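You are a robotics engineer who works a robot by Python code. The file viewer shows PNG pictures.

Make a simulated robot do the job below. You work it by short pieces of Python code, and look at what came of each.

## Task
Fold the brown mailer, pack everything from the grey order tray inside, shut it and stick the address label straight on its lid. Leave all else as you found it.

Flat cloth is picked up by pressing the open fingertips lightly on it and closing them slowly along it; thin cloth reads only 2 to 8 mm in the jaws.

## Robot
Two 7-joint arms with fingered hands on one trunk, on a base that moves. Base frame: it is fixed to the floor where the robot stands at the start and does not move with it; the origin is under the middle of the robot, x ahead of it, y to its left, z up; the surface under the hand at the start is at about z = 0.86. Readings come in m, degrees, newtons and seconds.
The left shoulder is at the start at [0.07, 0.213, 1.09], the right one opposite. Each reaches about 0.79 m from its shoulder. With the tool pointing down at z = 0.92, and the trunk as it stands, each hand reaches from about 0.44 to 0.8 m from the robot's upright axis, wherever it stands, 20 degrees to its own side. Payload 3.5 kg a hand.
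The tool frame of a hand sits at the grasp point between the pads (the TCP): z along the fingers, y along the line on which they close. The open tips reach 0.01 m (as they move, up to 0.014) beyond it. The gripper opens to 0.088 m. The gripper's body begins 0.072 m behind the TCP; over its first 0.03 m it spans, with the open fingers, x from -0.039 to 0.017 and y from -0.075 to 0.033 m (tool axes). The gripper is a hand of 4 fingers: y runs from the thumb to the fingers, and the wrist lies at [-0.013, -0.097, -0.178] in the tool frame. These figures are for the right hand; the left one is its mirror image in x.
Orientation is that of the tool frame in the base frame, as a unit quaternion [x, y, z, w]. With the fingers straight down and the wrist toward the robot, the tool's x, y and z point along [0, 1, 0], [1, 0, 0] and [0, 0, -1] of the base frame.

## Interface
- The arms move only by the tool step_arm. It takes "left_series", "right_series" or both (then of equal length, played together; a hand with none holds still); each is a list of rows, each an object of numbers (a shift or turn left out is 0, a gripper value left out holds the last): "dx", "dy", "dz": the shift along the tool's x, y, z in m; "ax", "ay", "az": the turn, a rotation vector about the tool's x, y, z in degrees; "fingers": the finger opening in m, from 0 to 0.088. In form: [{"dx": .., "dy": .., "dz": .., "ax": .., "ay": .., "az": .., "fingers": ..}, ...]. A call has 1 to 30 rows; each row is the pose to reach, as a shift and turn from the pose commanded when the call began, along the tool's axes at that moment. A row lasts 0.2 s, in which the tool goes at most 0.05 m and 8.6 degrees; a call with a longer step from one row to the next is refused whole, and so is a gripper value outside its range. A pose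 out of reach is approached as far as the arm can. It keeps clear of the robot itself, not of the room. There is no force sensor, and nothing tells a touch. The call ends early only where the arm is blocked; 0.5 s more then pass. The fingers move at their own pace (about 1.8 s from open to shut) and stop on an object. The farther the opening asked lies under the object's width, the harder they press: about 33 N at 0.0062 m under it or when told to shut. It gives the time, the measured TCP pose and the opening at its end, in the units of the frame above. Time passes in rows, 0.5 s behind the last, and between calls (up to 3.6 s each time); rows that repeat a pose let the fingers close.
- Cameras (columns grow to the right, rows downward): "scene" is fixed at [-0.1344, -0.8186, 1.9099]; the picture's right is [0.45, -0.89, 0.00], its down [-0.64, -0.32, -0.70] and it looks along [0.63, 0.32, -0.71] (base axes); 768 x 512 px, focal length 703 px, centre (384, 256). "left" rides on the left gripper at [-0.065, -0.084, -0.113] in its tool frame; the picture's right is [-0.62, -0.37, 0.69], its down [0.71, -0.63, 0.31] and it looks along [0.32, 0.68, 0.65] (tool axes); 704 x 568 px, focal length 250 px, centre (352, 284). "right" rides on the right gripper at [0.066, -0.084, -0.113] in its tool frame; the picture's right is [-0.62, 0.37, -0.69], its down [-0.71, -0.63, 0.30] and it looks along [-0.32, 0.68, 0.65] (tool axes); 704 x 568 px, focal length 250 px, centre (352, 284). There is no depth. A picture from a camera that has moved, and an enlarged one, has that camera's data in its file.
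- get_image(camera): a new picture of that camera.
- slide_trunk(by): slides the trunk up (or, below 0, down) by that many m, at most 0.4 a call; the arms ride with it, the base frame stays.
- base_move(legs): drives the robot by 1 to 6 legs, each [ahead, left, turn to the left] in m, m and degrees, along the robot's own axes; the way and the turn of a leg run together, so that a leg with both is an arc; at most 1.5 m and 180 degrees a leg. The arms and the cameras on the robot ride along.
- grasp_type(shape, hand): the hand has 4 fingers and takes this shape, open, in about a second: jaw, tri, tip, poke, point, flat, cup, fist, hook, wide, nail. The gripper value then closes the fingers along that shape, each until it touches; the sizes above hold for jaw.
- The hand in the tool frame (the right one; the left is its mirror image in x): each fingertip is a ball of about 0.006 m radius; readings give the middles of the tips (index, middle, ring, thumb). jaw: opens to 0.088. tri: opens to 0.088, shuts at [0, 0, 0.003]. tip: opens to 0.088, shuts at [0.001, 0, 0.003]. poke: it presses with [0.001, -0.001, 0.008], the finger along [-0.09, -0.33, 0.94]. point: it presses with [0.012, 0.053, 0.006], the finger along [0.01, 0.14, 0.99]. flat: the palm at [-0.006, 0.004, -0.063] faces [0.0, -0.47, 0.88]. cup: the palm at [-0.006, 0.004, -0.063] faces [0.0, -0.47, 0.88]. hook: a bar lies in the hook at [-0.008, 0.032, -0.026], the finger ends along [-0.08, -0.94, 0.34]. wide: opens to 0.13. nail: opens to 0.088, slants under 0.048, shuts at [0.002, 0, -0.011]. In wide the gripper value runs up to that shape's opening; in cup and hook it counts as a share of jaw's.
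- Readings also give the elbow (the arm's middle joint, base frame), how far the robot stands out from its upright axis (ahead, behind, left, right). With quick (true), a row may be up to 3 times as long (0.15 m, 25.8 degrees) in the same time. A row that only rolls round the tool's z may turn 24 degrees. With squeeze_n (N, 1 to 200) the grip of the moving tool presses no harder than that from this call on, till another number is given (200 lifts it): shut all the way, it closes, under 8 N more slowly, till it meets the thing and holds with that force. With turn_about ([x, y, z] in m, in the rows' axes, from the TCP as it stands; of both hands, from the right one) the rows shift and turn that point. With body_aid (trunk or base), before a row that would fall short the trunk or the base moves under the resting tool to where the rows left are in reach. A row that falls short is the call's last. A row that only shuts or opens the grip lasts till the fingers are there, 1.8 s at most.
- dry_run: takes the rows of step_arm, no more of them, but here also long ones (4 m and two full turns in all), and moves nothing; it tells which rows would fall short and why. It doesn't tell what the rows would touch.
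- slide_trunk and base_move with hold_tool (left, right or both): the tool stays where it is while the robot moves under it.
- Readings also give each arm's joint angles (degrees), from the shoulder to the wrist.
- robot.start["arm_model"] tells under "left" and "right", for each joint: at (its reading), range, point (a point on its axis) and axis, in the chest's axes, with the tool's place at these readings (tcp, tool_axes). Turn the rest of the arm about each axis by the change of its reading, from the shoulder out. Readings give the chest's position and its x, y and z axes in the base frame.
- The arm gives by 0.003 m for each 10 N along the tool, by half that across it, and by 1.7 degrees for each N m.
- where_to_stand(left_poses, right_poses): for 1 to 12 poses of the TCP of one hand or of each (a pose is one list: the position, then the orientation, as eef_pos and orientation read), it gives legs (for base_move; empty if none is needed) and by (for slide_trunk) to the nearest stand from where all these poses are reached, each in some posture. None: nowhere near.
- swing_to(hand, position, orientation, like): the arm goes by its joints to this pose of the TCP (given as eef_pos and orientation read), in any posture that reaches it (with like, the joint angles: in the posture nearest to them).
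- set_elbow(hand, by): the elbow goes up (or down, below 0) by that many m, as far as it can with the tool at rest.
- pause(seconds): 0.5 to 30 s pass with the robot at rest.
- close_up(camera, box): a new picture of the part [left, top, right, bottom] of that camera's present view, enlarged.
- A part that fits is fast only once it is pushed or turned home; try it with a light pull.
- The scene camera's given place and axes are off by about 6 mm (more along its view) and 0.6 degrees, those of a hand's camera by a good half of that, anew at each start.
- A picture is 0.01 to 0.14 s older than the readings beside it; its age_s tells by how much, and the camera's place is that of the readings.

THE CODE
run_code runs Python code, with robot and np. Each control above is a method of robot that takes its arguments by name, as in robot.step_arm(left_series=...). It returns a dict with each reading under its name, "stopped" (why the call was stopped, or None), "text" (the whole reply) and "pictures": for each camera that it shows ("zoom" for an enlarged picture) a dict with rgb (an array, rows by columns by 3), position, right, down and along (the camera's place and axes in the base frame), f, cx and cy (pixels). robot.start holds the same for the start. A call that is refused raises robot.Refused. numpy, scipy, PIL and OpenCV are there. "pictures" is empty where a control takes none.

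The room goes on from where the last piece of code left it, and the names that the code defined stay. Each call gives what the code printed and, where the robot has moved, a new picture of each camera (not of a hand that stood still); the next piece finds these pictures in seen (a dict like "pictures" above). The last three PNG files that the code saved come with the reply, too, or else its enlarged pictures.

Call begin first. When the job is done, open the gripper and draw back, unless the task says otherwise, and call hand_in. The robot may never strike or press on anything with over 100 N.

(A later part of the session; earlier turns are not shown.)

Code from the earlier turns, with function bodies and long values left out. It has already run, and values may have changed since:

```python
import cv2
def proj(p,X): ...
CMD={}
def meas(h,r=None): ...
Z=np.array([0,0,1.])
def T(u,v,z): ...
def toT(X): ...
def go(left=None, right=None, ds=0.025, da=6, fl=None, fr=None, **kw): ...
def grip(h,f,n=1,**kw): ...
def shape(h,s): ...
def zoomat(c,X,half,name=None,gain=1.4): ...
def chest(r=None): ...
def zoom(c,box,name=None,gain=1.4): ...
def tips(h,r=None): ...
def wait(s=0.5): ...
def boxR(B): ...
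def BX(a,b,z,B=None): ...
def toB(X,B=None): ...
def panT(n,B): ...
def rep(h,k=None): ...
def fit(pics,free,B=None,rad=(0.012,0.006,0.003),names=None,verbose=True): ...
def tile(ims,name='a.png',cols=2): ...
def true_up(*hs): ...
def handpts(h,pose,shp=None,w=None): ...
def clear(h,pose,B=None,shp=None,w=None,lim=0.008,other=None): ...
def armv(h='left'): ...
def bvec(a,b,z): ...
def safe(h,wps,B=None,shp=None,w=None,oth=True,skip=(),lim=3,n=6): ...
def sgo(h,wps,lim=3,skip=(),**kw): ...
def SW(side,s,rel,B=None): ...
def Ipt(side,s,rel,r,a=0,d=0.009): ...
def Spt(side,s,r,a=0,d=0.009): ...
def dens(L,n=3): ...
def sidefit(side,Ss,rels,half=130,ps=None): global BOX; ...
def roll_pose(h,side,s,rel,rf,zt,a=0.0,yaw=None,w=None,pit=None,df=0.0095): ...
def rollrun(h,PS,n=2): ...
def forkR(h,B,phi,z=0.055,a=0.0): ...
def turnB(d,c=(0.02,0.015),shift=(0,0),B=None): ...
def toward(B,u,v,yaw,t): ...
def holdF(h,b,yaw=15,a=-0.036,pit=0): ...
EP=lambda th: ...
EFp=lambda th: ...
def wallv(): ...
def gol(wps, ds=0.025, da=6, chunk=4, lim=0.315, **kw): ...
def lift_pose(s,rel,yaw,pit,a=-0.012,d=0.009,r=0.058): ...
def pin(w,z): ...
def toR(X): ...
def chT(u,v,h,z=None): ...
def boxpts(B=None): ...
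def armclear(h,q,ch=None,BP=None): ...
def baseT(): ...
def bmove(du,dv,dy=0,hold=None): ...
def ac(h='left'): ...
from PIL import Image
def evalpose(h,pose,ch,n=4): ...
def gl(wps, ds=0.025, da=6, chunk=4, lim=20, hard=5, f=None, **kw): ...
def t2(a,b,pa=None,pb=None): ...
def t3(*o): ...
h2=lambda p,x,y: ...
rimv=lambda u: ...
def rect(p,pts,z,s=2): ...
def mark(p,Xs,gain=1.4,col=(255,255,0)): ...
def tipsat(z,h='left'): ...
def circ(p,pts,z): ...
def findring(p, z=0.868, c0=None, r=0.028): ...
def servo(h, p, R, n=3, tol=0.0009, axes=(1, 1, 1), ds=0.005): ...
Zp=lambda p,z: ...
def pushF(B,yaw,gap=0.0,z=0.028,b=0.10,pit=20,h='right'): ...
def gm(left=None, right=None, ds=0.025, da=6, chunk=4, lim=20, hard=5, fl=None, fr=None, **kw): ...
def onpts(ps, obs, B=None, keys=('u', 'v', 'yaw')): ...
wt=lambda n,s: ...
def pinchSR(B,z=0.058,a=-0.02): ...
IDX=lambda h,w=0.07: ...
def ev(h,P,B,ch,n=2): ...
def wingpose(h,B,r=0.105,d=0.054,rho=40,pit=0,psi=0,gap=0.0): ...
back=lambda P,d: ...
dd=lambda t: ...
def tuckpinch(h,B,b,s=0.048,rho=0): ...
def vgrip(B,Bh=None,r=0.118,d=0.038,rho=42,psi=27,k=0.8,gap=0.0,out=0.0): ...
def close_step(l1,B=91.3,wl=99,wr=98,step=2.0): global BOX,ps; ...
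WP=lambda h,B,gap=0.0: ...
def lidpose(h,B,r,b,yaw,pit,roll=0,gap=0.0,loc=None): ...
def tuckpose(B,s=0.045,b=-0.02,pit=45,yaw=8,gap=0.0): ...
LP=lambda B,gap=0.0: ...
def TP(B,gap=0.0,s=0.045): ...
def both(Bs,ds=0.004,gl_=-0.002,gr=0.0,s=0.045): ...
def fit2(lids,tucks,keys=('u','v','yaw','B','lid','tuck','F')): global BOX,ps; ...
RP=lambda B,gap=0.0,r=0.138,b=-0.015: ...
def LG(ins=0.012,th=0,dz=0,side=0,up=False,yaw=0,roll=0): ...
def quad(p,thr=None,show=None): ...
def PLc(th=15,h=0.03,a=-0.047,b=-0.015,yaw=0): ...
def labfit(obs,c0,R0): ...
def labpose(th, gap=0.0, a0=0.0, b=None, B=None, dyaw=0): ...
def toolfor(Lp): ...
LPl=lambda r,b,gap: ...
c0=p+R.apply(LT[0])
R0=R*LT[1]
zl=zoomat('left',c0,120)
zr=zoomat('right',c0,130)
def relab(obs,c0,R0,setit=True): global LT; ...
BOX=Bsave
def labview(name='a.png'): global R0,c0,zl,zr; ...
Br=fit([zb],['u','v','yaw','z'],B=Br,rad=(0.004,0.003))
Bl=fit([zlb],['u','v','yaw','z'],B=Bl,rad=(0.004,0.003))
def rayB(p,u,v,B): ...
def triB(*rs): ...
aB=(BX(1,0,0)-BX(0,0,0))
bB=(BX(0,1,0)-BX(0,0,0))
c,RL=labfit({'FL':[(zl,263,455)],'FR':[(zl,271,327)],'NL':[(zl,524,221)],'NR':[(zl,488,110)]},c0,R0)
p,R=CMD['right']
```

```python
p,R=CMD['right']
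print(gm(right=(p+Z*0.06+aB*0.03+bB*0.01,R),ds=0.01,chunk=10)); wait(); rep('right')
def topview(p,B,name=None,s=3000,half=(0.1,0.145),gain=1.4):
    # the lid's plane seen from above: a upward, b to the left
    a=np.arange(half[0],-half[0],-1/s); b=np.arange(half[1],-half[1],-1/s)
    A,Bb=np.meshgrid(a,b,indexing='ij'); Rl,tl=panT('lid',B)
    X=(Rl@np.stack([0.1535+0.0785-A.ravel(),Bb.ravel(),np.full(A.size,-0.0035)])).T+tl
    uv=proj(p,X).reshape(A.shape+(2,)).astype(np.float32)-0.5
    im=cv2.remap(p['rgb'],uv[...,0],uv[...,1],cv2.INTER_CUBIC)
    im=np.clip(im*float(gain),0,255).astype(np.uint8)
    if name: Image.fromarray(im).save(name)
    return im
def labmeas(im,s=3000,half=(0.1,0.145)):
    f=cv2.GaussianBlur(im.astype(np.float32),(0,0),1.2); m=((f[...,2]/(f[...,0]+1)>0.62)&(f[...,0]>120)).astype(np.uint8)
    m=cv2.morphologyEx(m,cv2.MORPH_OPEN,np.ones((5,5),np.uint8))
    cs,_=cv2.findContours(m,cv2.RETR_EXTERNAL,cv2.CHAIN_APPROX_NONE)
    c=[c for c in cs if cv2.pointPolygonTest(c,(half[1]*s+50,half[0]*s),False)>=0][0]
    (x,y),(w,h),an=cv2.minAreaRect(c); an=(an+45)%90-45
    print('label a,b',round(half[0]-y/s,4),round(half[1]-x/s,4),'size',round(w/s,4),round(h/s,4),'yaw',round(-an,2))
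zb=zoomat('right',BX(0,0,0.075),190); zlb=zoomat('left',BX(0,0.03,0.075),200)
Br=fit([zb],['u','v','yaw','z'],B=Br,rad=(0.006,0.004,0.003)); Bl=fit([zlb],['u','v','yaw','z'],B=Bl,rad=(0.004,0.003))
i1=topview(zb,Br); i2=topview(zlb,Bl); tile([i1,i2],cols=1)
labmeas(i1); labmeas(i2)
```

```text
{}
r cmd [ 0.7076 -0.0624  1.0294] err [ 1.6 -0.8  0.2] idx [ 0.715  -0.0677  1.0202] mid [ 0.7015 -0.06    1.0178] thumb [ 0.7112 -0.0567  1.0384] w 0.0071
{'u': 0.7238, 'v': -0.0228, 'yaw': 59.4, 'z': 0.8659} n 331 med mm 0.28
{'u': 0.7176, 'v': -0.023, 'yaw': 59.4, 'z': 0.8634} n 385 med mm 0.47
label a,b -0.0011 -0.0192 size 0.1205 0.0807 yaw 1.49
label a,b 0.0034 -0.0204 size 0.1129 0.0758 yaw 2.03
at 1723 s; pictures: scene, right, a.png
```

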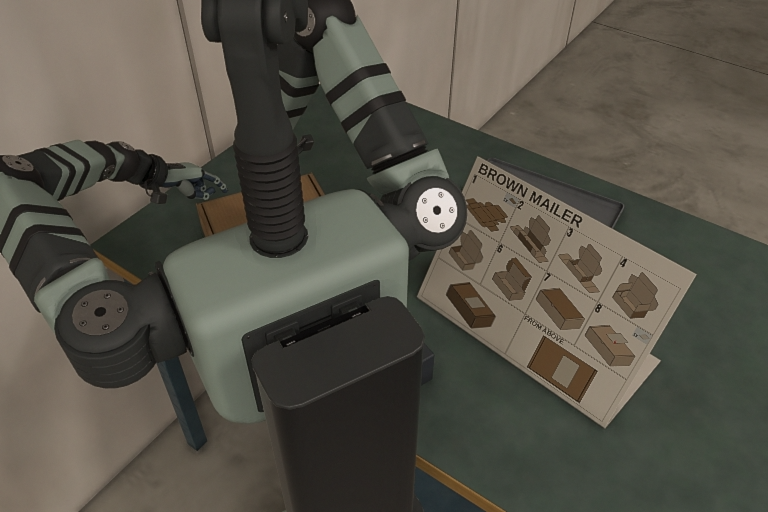

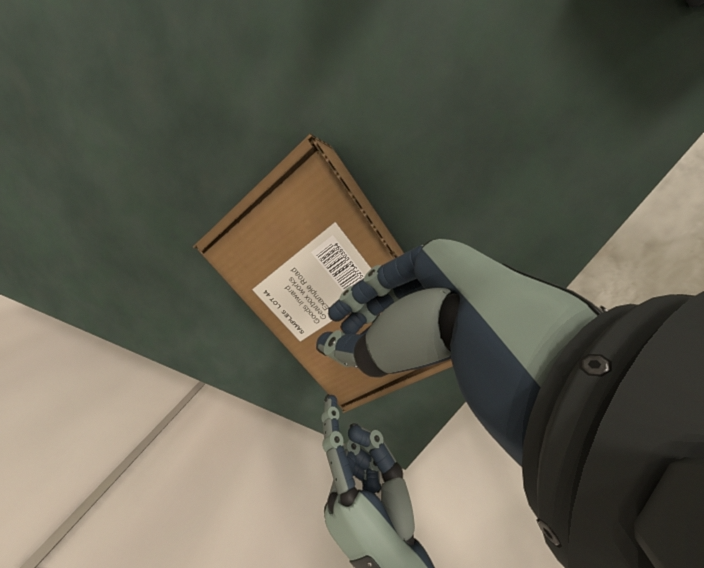

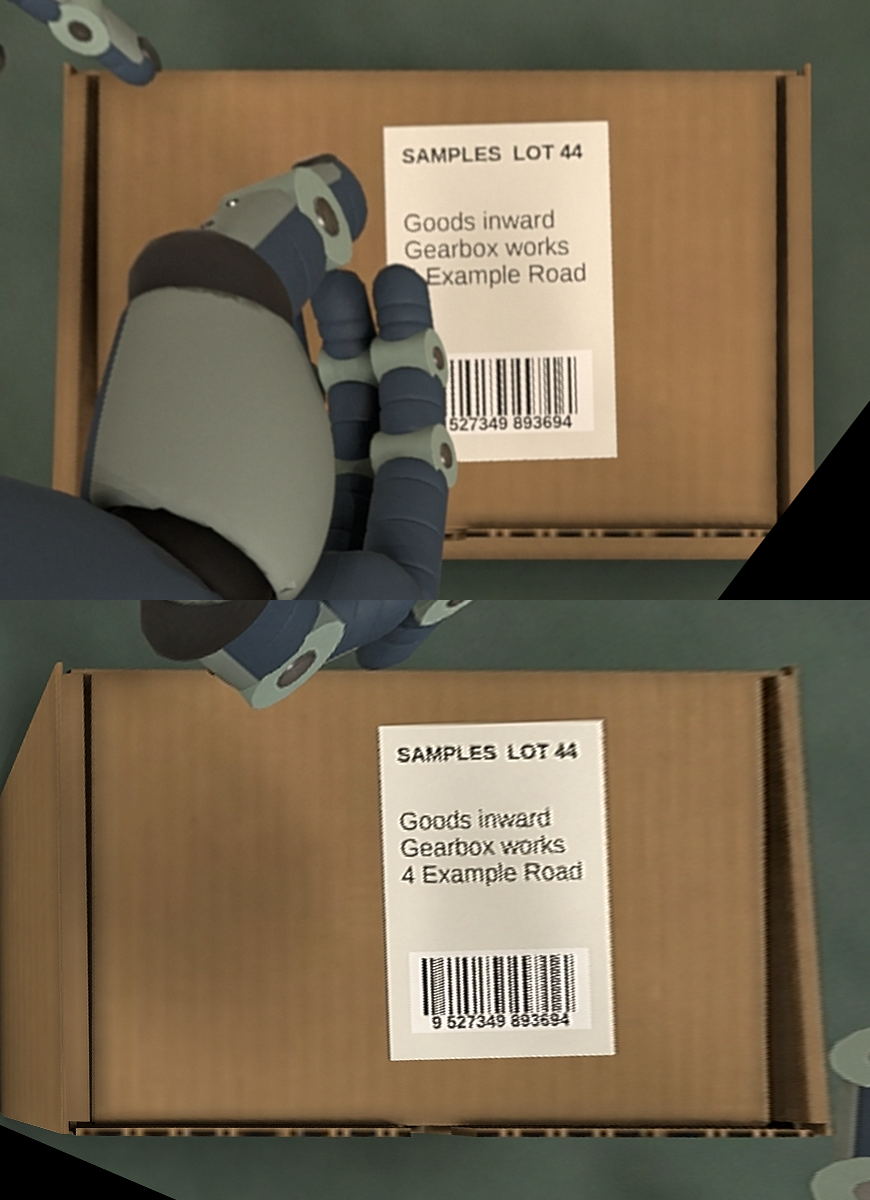

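```python
p,R=CMD['right']
Pr=(p-bB*0.085+Z*0.01,R)
print(ev('right',Pr,BOX,chest()))
LQ=lambda a,b,gap: lidpose('left',Bl,0.0785-a,b,-62,2,-6,gap=gap+0.001)
for a,b in ((0.04,-0.043),(0.04,0.004),(0,-0.02),(-0.04,-0.043),(-0.04,0.004)):
    P=LQ(a,b,-0.004); c=clear('left',P,Bl,'point',0,lim=0.02,other=handpts('right',Pr,'jaw',0.008)); print(a,b,ev('left',P,BOX,chest()),c)
print(gm(right=Pr,ds=0.015,chunk=8)); 
P=LQ(0.003,-0.02,0.012); print(safe('left',[LQ(0.003,0.0,0.03),P]))
print(gm(left=[LQ(0.003,0.0,0.03),P],ds=0.012,chunk=8)); true_up('left'); rep('left')
```

```text
(2, 133, 'BOX', 228)
0.04 -0.043 (19, 58, 'BOX', 129) {'ring-lid': 17, 'ringtip-lid': 19, 'mid-lid': 20, 'idxtip-lid': -5, 'idx-lid': 9}
0.04 0.004 (26, 65, 'BOX', 132) {'ring-lid': 17, 'ringtip-lid': 19, 'mid-lid': 20, 'idxtip-lid': -5, 'idx-lid': 9}
0 -0.02 (28, 76, 'BOX', 127) {'ring-lid': 17, 'ringtip-lid': 19, 'mid-lid': 20, 'idxtip-lid': -5, 'idx-lid': 9}
-0.04 -0.043 (28, 85, 'BOX', 126) {'ring-lid': 17, 'ringtip-lid': 19, 'mid-lid': 20, 'idxtip-lid': -5, 'idx-lid': 9}
-0.04 0.004 (34, 91, 'BOX', 129) {'ring-lid': 17, 'ringtip-lid': 19, 'mid-lid': 20, 'idxtip-lid': -5, 'idx-lid': 9}
{}
(12, 'idxtip-lid')
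{}
l cmd [ 0.6846 -0.0179  0.9526] err [-0.3  0.2  0.9] idx [ 0.7362 -0.0323  0.9563] mid [ 0.677  -0.0044  1.    ] thumb [ 0.709  -0.0305  0.9788] w 0.0805
at 1730 s; pictures: scene, right, left
```

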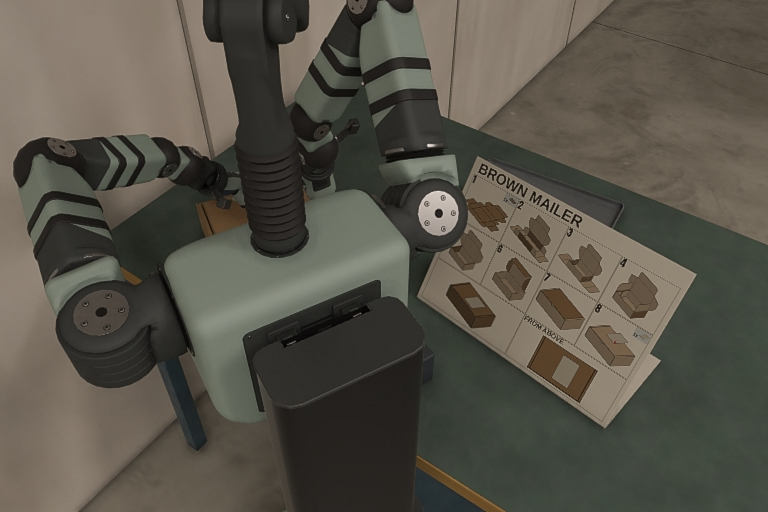

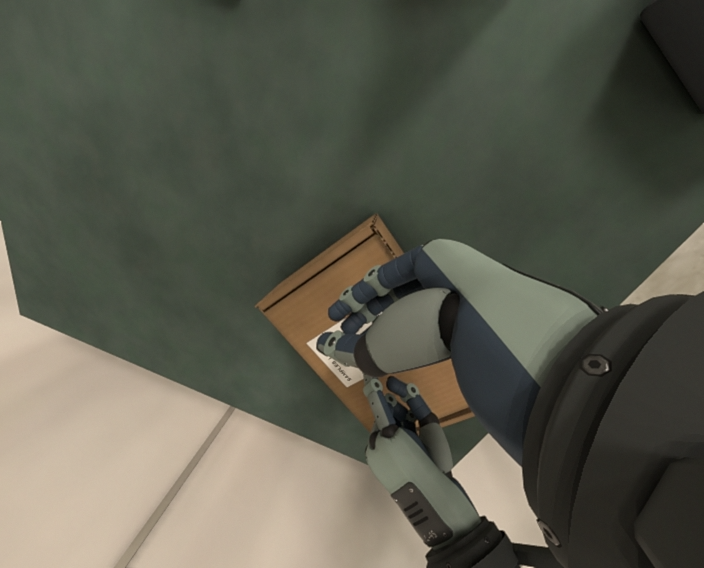

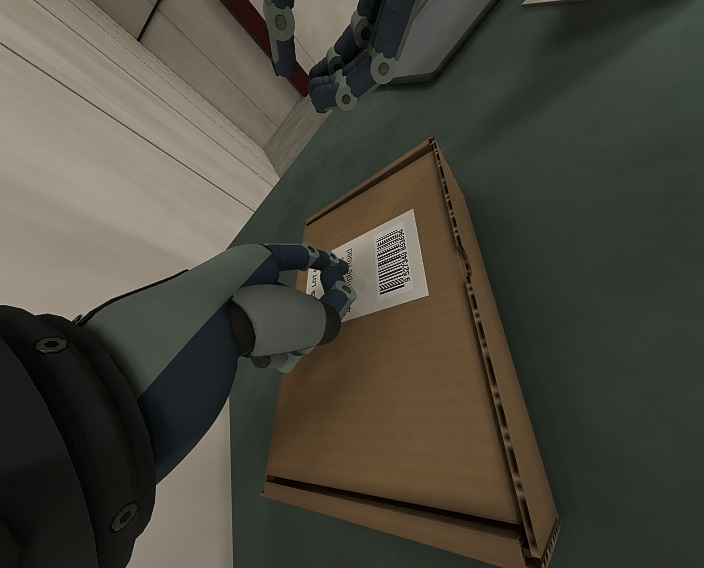

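```python
def lidedge(name): return zoomat('left',BX(-0.072,0.03,0.075),75,name,1.6)
for g in (0.003,0.0,-0.002,-0.004):
    go(left=LQ(0.003,-0.02,g),ds=0.002); wait(); print(g,end=' '); rep('left')
    if g==0.003: lidedge('z0.png')
lidedge('z1.png')
z=zoom('left',[290,220,400,309],'z2.png',1.6)
```

```text
0.003 l cmd [ 0.6848 -0.0176  0.9436] err [-1.6  2.6  0.7] idx [ 0.7351 -0.0296  0.9471] mid [ 0.6759 -0.0018  0.9908] thumb [ 0.7079 -0.0278  0.9696] w 0.0805
0.0 l cmd [ 0.6849 -0.0175  0.9406] err [-1.9  2.2  1.1] idx [ 0.7349 -0.0299  0.9445] mid [ 0.6756 -0.0021  0.9882] thumb [ 0.7077 -0.0281  0.967 ] w 0.0805
-0.002 l cmd [ 0.6849 -0.0174  0.9386] err [-2.1  3.4  0.6] idx [ 0.7347 -0.0287  0.942 ] mid [ 0.6754 -0.0008  0.9857] thumb [ 0.7075 -0.0269  0.9645] w 0.0805
-0.004 l cmd [ 0.6849 -0.0174  0.9366] err [-1.6  4.5  2.4] idx [ 0.7362 -0.0271  0.9417] mid [0.6758 0.0004 0.9854] thumb [ 0.7079 -0.0256  0.9644] w 0.0
at 1735 s; pictures: scene, left, z0.png, z1.png, z2.png
```

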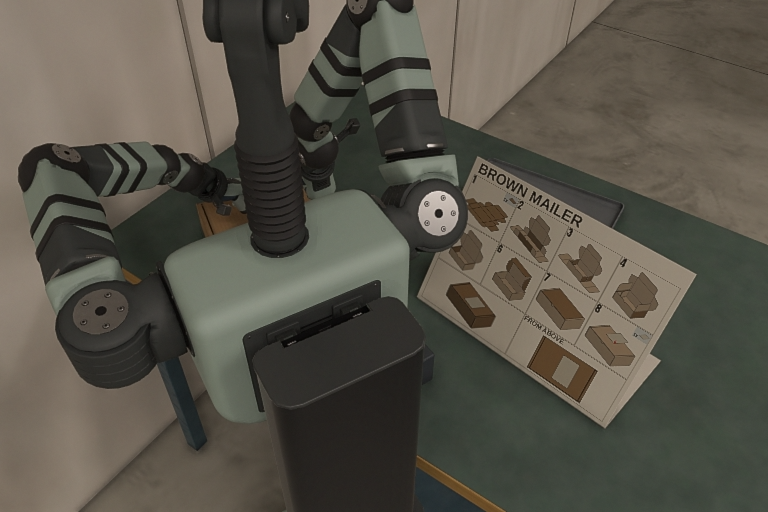

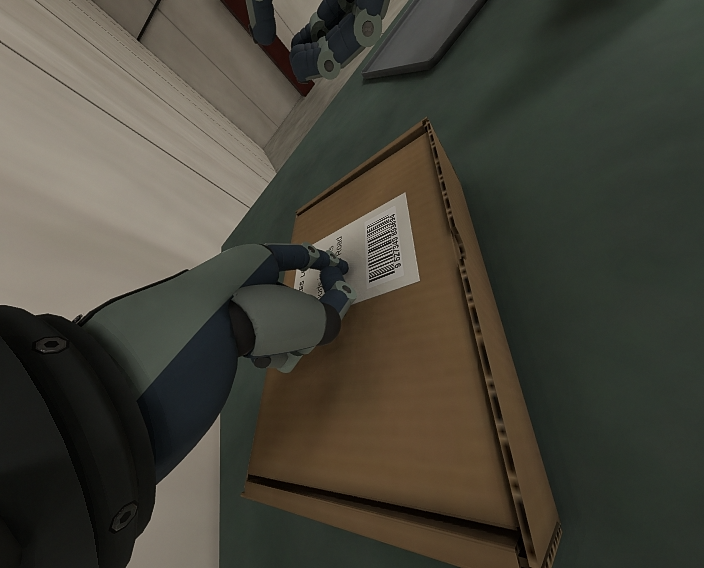

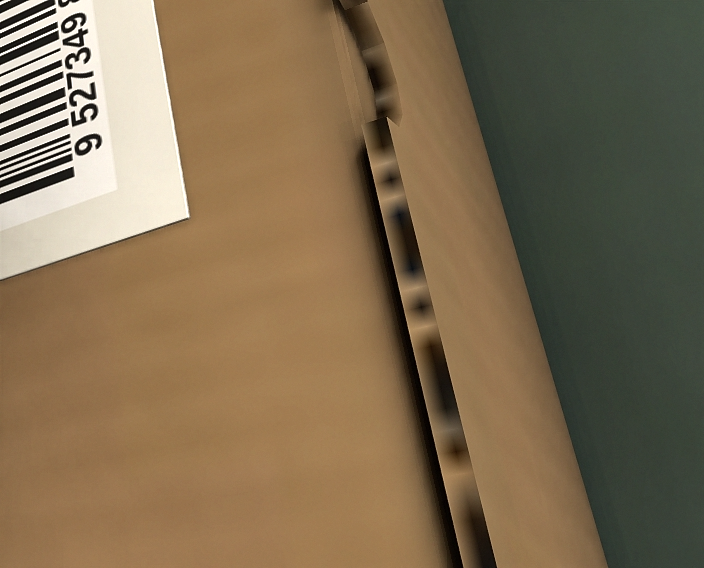

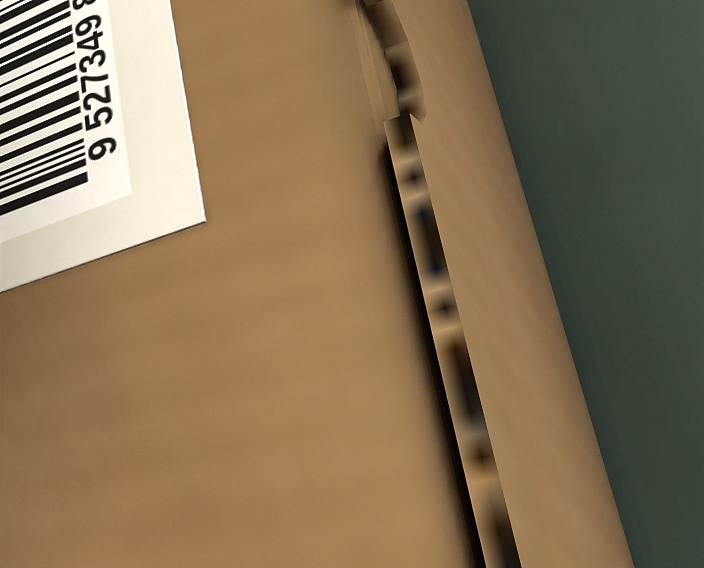

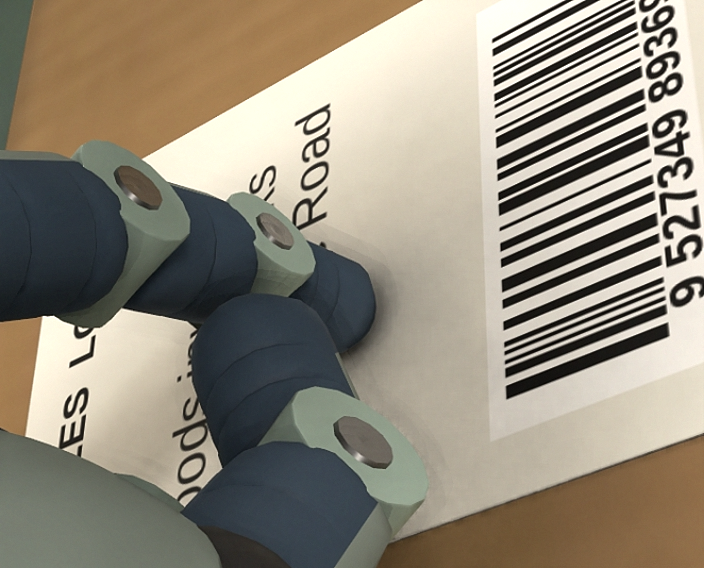

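```python
for g in (-0.006,-0.008):
    go(left=LQ(0.003,-0.02,g),ds=0.002); wait(1.0); print(g,end=' '); rep('left')
lidedge('z1.png')
z=zoom('left',[290,220,400,309],'z2.png',1.6)
```

```text
-0.006 l cmd [ 0.685  -0.0173  0.9346] err [-1.   3.2  1.8] idx [ 0.7364 -0.0284  0.9409] mid [ 0.6762 -0.0006  0.9827] thumb [ 0.7084 -0.0269  0.962 ] w 0.0804
-0.008 l cmd [ 0.685  -0.0173  0.9326] err [0.4 3.8 4.1] idx [ 0.738  -0.0269  0.9412] mid [ 0.6775 -0.0001  0.983 ] thumb [ 0.7097 -0.0263  0.9624] w 0.0805
at 1738 s; pictures: scene, left, z1.png, z2.png
```

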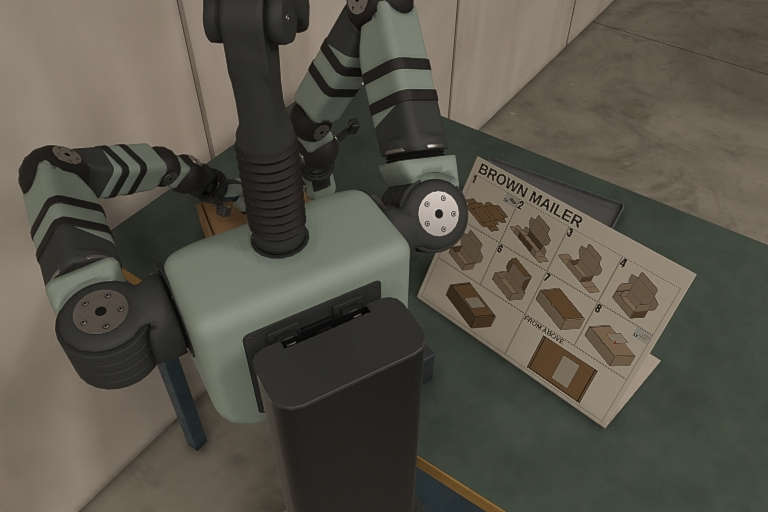

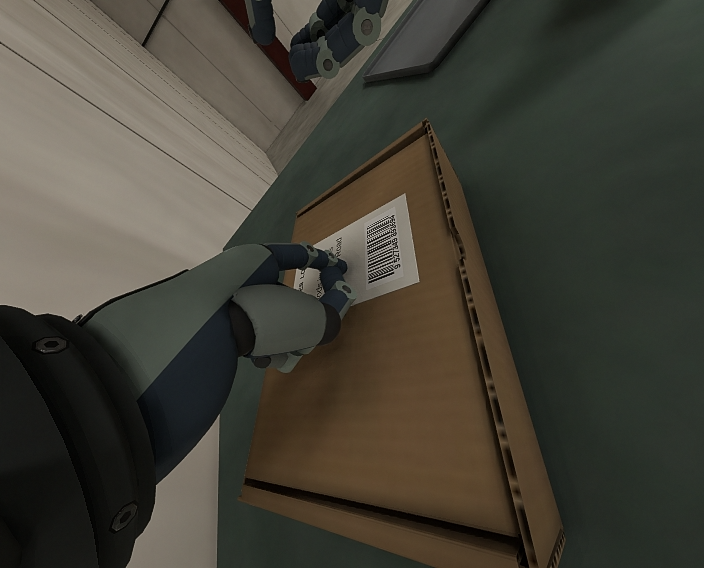

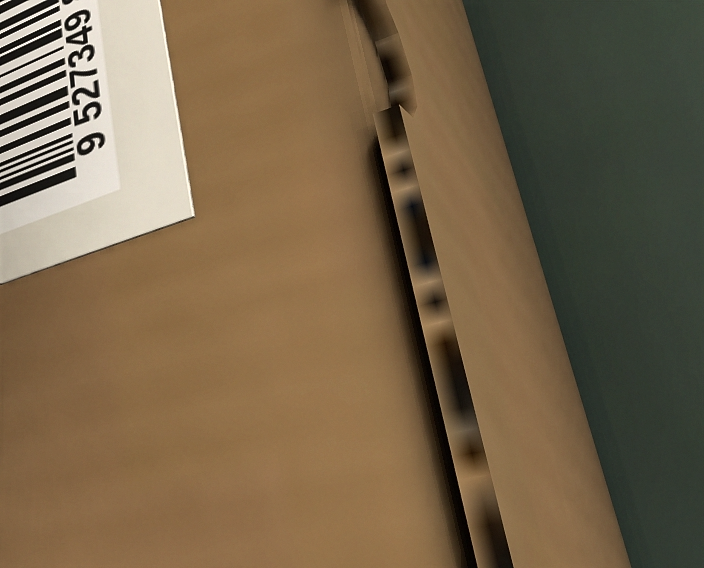

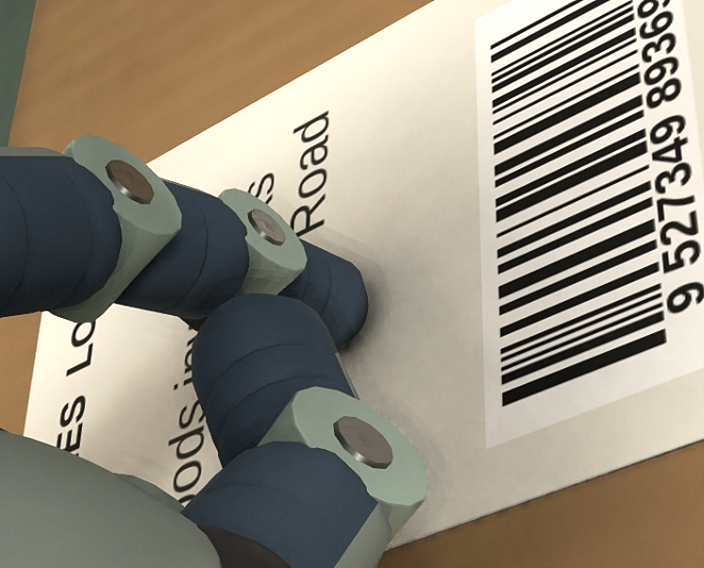

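```python
go(left=LQ(0.003,-0.02,0.008),ds=0.004)
for a,b in ((0.043,-0.044),(0.043,-0.021),(0.043,0.001),(0.002,0.002),(-0.039,0.001),(-0.039,-0.022),(-0.038,-0.046),(0.002,-0.045)):
    gm(left=LQ(a,b,0.008),ds=0.012,chunk=10); wait(0.5)
    go(left=[LQ(a,b,0.001)],ds=0.004); go(left=[LQ(a,b,-0.0065)],ds=0.002); wait(1.0)
    t=tips('left')[0]; print(a,b,'tip in box',toB(T(*t),Bl).round(4),'err',(toT(meas('left')[0]-CMD['left'][0])*1000).round(1))
    go(left=LQ(a,b,0.008),ds=0.004)
gm(left=LQ(0.0,0.06,0.05),ds=0.015,chunk=10); wait()
zlb=zoomat('left',BX(0,0.0,0.075),200); Bl=fit([zlb],['u','v','yaw','z','lid'],B=Bl,rad=(0.004,0.003))
i2=topview(zlb,Bl,'a.png'); labmeas(i2)
```

```text
0.043 -0.044 tip in box [ 0.0459 -0.0418  0.0775] err [-1.7  4.4  2.1]
0.043 -0.021 tip in box [ 0.0456 -0.0203  0.077 ] err [-0.4  3.5  2. ]
0.043 0.001 tip in box [0.0446 0.0026 0.0782] err [-1.5  3.1  2.3]
0.002 0.002 tip in box [0.0022 0.0024 0.0765] err [-1.1  1.3  2. ]
-0.039 0.001 tip in box [-0.0369  0.0016  0.0764] err [-0.6  2.9  3.8]
-0.039 -0.022 tip in box [-0.0356 -0.021   0.0769] err [-0.   3.5  2.6]
-0.038 -0.046 tip in box [-0.0387 -0.0451  0.076 ] err [-1.1  1.3  3.4]
0.002 -0.045 tip in box [ 0.0046 -0.0459  0.077 ] err [0.9 2.6 3. ]
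{'u': 0.717, 'v': -0.0226, 'yaw': 59.3, 'z': 0.8647, 'lid': 91.0} n 486 med mm 0.75
label a,b 0.0024 -0.0213 size 0.1139 0.0756 yaw 0.93
at 1790 s; pictures: scene, left, a.png
```

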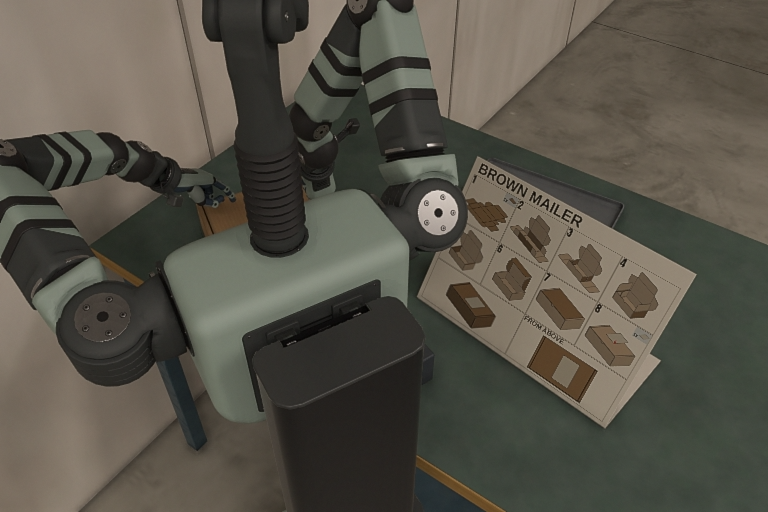

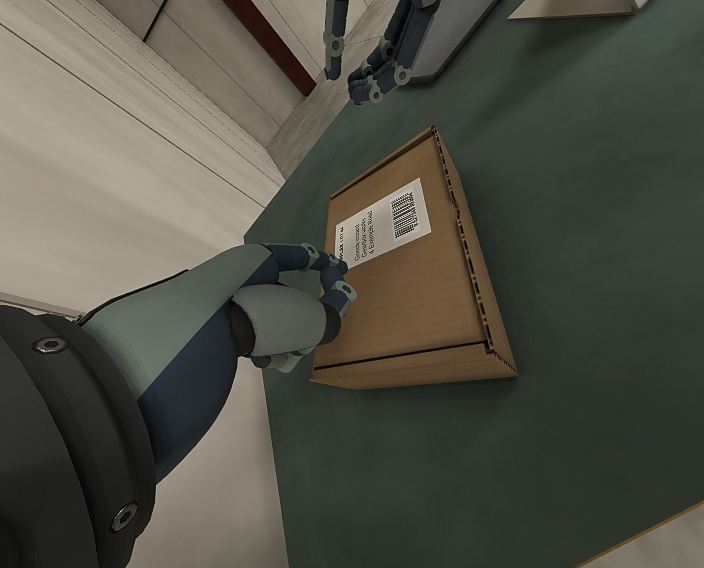

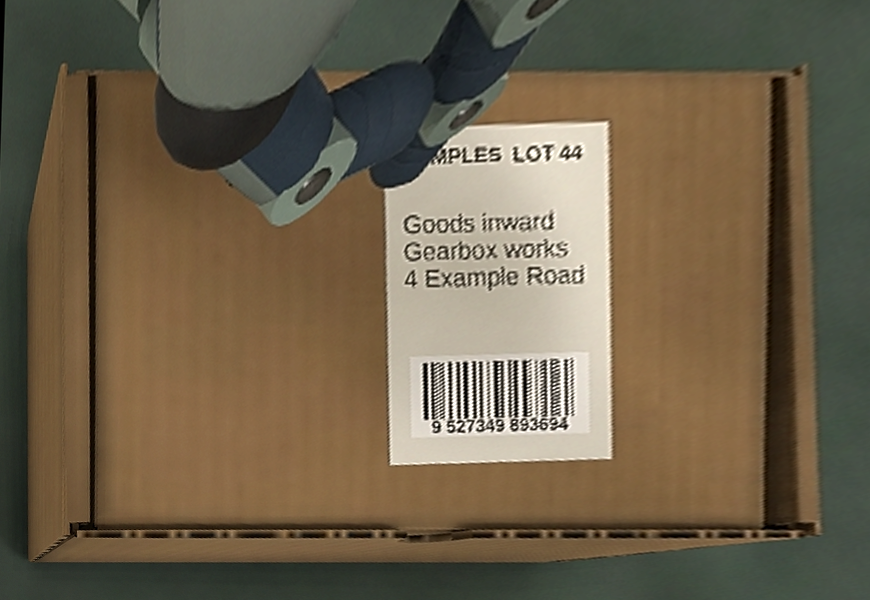

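```python
Bl.update(z=0.8634,lid=92)
gm(left=[LQ(0.008,-0.02,0.03),LQ(0.008,-0.02,0.008)],ds=0.015,chunk=10); wait(0.5); rep('left')
go(left=[LQ(0.008,-0.02,0.001)],ds=0.004); go(left=[LQ(0.008,-0.02,-0.0105)],ds=0.002); wait(2.0); rep('left')
go(left=LQ(0.008,-0.02,0.01),ds=0.004)
print(gm(left=LQ(0.02,0.10,0.09),ds=0.02,chunk=6)); wait()
zlb=zoomat('left',BX(0,0.0,0.075),180); Bl=fit([zlb],['u','v','yaw','z','lid'],B=Bl,rad=(0.004,0.003))
i2=topview(zlb,Bl,'a.png'); labmeas(i2)
```

```text
l cmd [ 0.6867 -0.0129  0.9488] err [-1.   2.   0.7] idx [ 0.7384 -0.0246  0.9524] mid [0.6785 0.0022 0.996 ] thumb [ 0.7105 -0.0238  0.9747] w 0.0807
l cmd [ 0.6871 -0.0124  0.9303] err [0.4 0.7 6. ] idx [ 0.7397 -0.0251  0.9407] mid [0.6794 0.0016 0.9826] thumb [ 0.7117 -0.0246  0.962 ] w 0.0804
{}
{'u': 0.717, 'v': -0.0232, 'yaw': 59.4, 'z': 0.865, 'lid': 91.9} n 530 med mm 0.60
label a,b 0.0028 -0.0209 size 0.1133 0.0759 yaw 1.77
at 1803 s; pictures: scene, left, a.png
```

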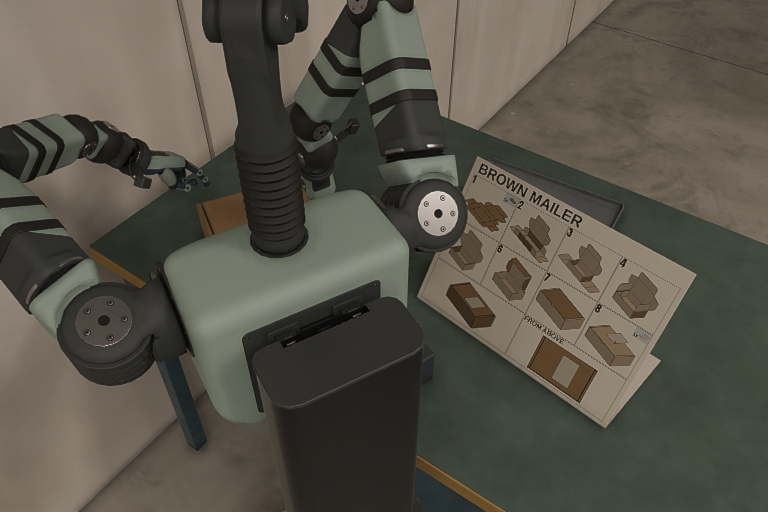

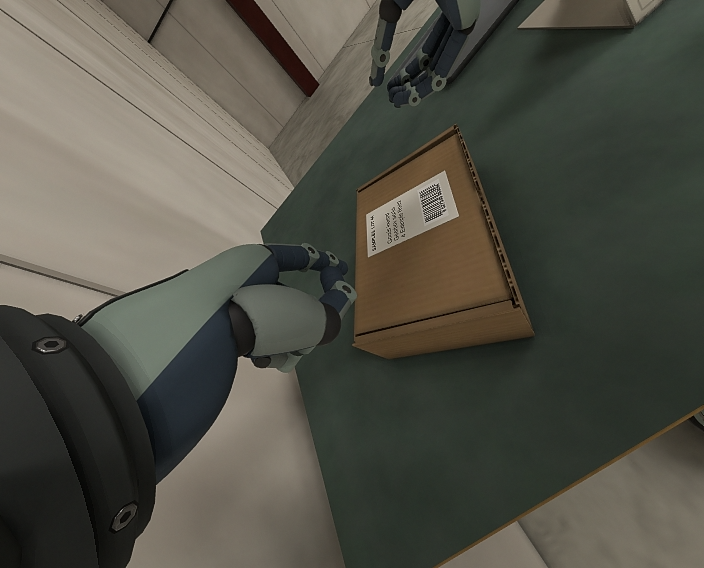

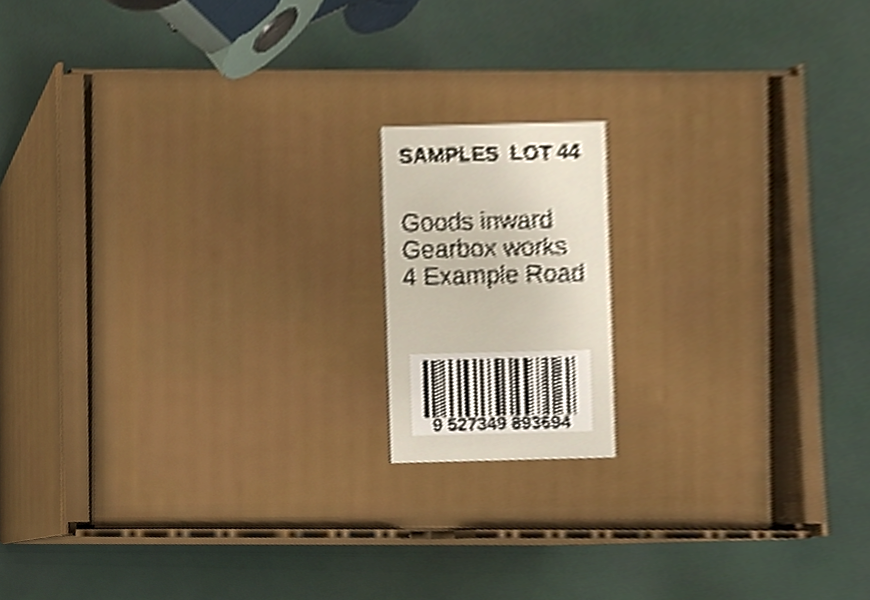

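```python
p,R=CMD['right']; pl,Rl=CMD['left']
print(gm(right=(p+Z*0.04+bB*0.04,R),left=(pl+Z*0.04,Rl),ds=0.015,chunk=6))
bmove(-0.50,0.0); print(ac('left'),ac('right'))
bmove(0,0,35-baseT()[2]); bmove(-0.15,0.0)
shape('left','jaw'); grip('right',0.088,n=2,squeeze_n=200); grip('left',0.088,n=2); wait(5)
rep('left'); rep('right')
s0=robot.start['pictures']['scene']['rgb']; s1=robot.get_image(camera='scene')['pictures']['scene']['rgb']
tile([np.clip(s0*1.4,0,255).astype(np.uint8),np.clip(s1*1.4,0,255).astype(np.uint8)],'z0.png')
z=zoomat('scene',BX(0,0,0.05),95,'z1.png',1.6)
z=zoom('scene',[320,130,720,440],'z2.png',1.4)
```

```text
{}
base None [-0.13, -0.442, 64.5]
{'CARD': 945, 'DISP': 712, 'BOX': 633, 'WALL': 213} {'CARD': 674, 'DISP': 425, 'BOX': 492, 'WALL': 487}
base None [-0.128, -0.437, 35.4]
base None [-0.277, -0.435, 35.8]
l cmd [ 0.1513 -0.1028  1.0741] err [-1.8 -1.1 -0.3] idx [ 0.1891 -0.1336  1.0745] mid [ 0.1968 -0.1227  1.0711] thumb [ 0.1064 -0.0784  1.0711] w 0.0852
r cmd [ 0.2175 -0.3051  1.0803] err [ 0.8 -1.2  0.4] idx [ 0.2104 -0.323   1.0362] mid [ 0.2035 -0.3124  1.0325] thumb [ 0.2323 -0.2915  1.1259] w 0.0824
at 1824 s; pictures: scene, right, left, z0.png, z1.png, z2.png
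```

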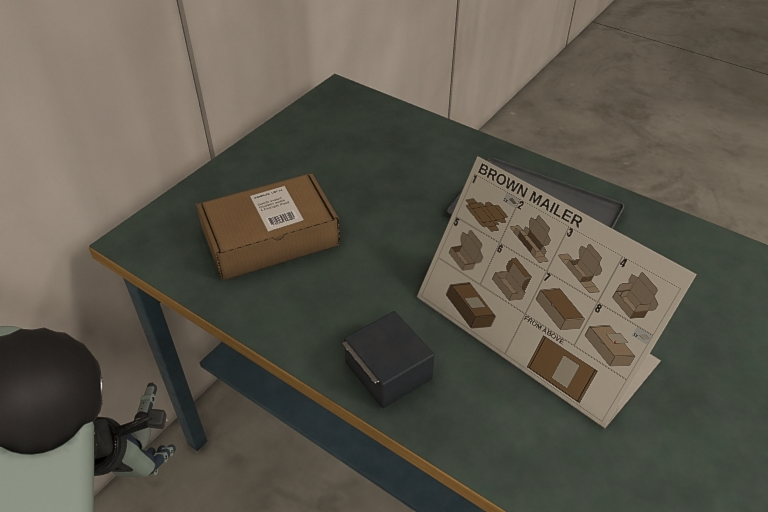

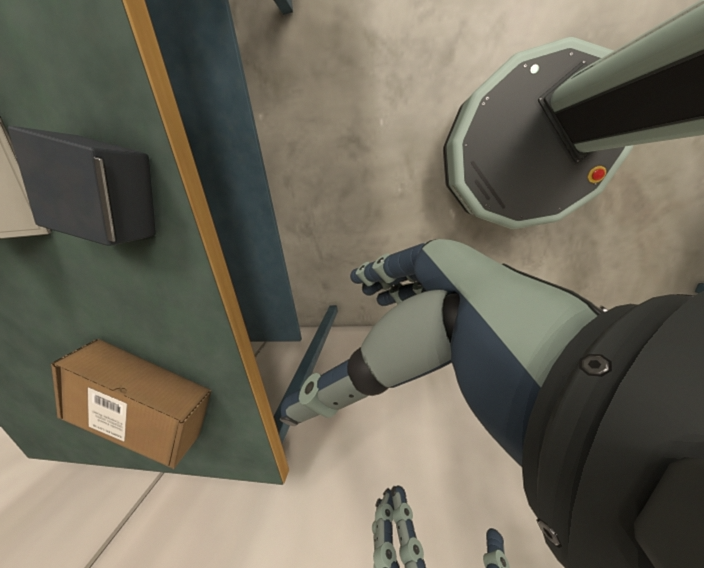

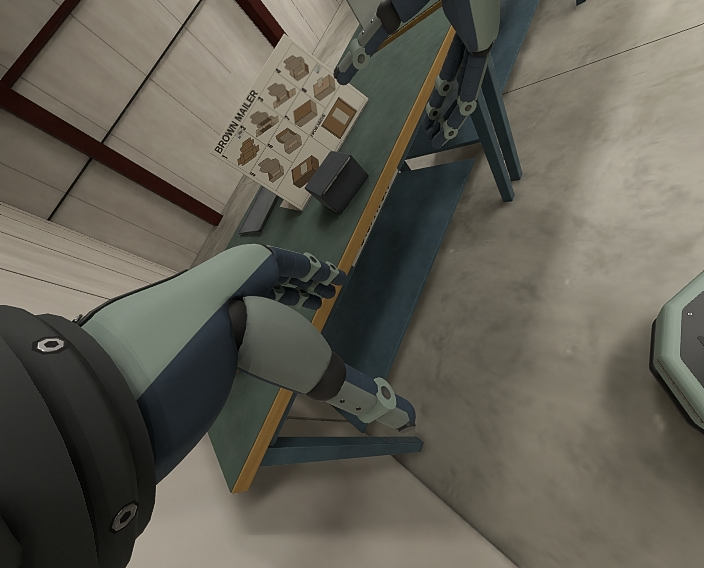

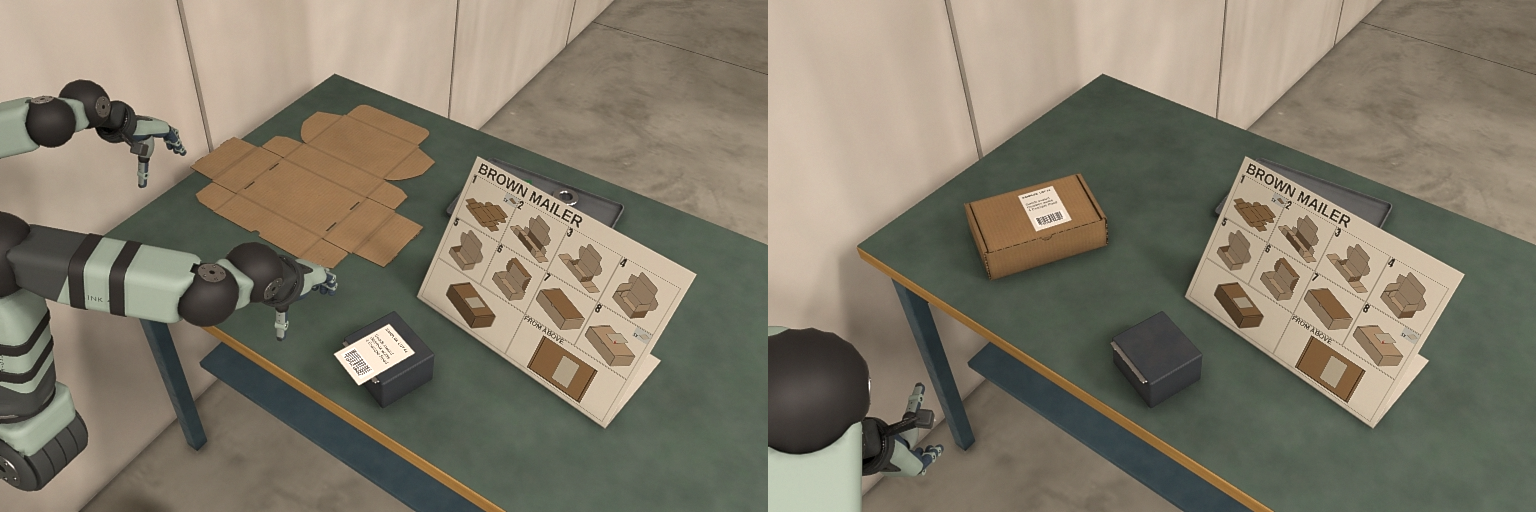

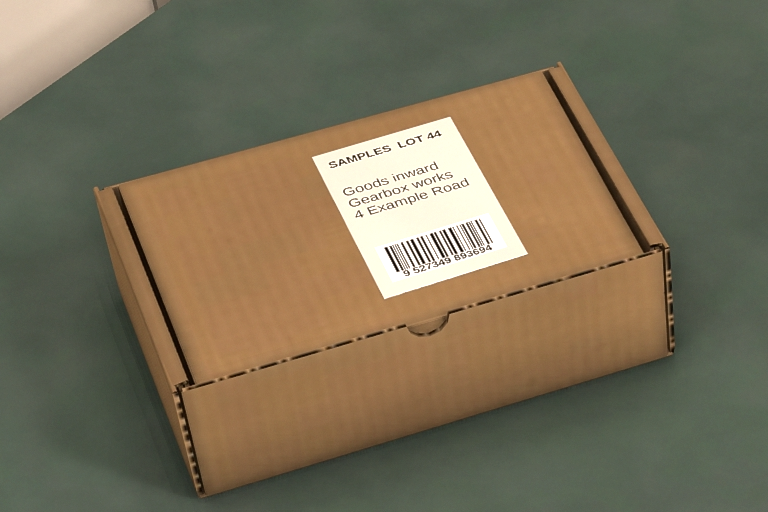

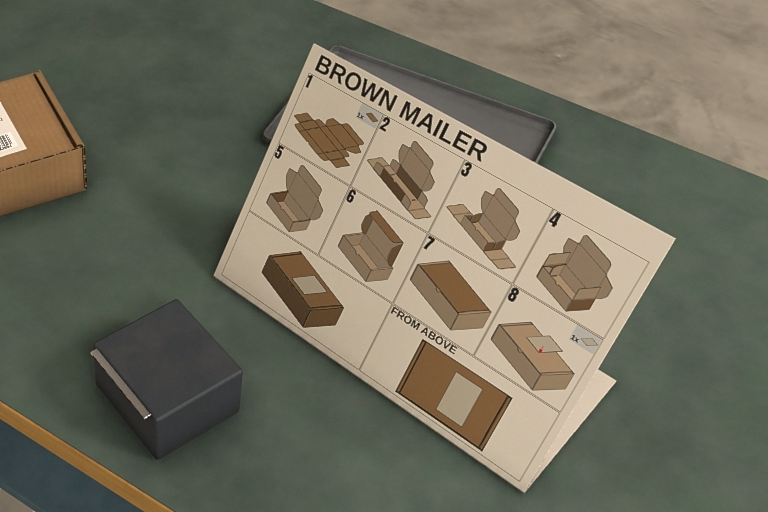

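Request:
hand_in()

```text
Handed in.
```

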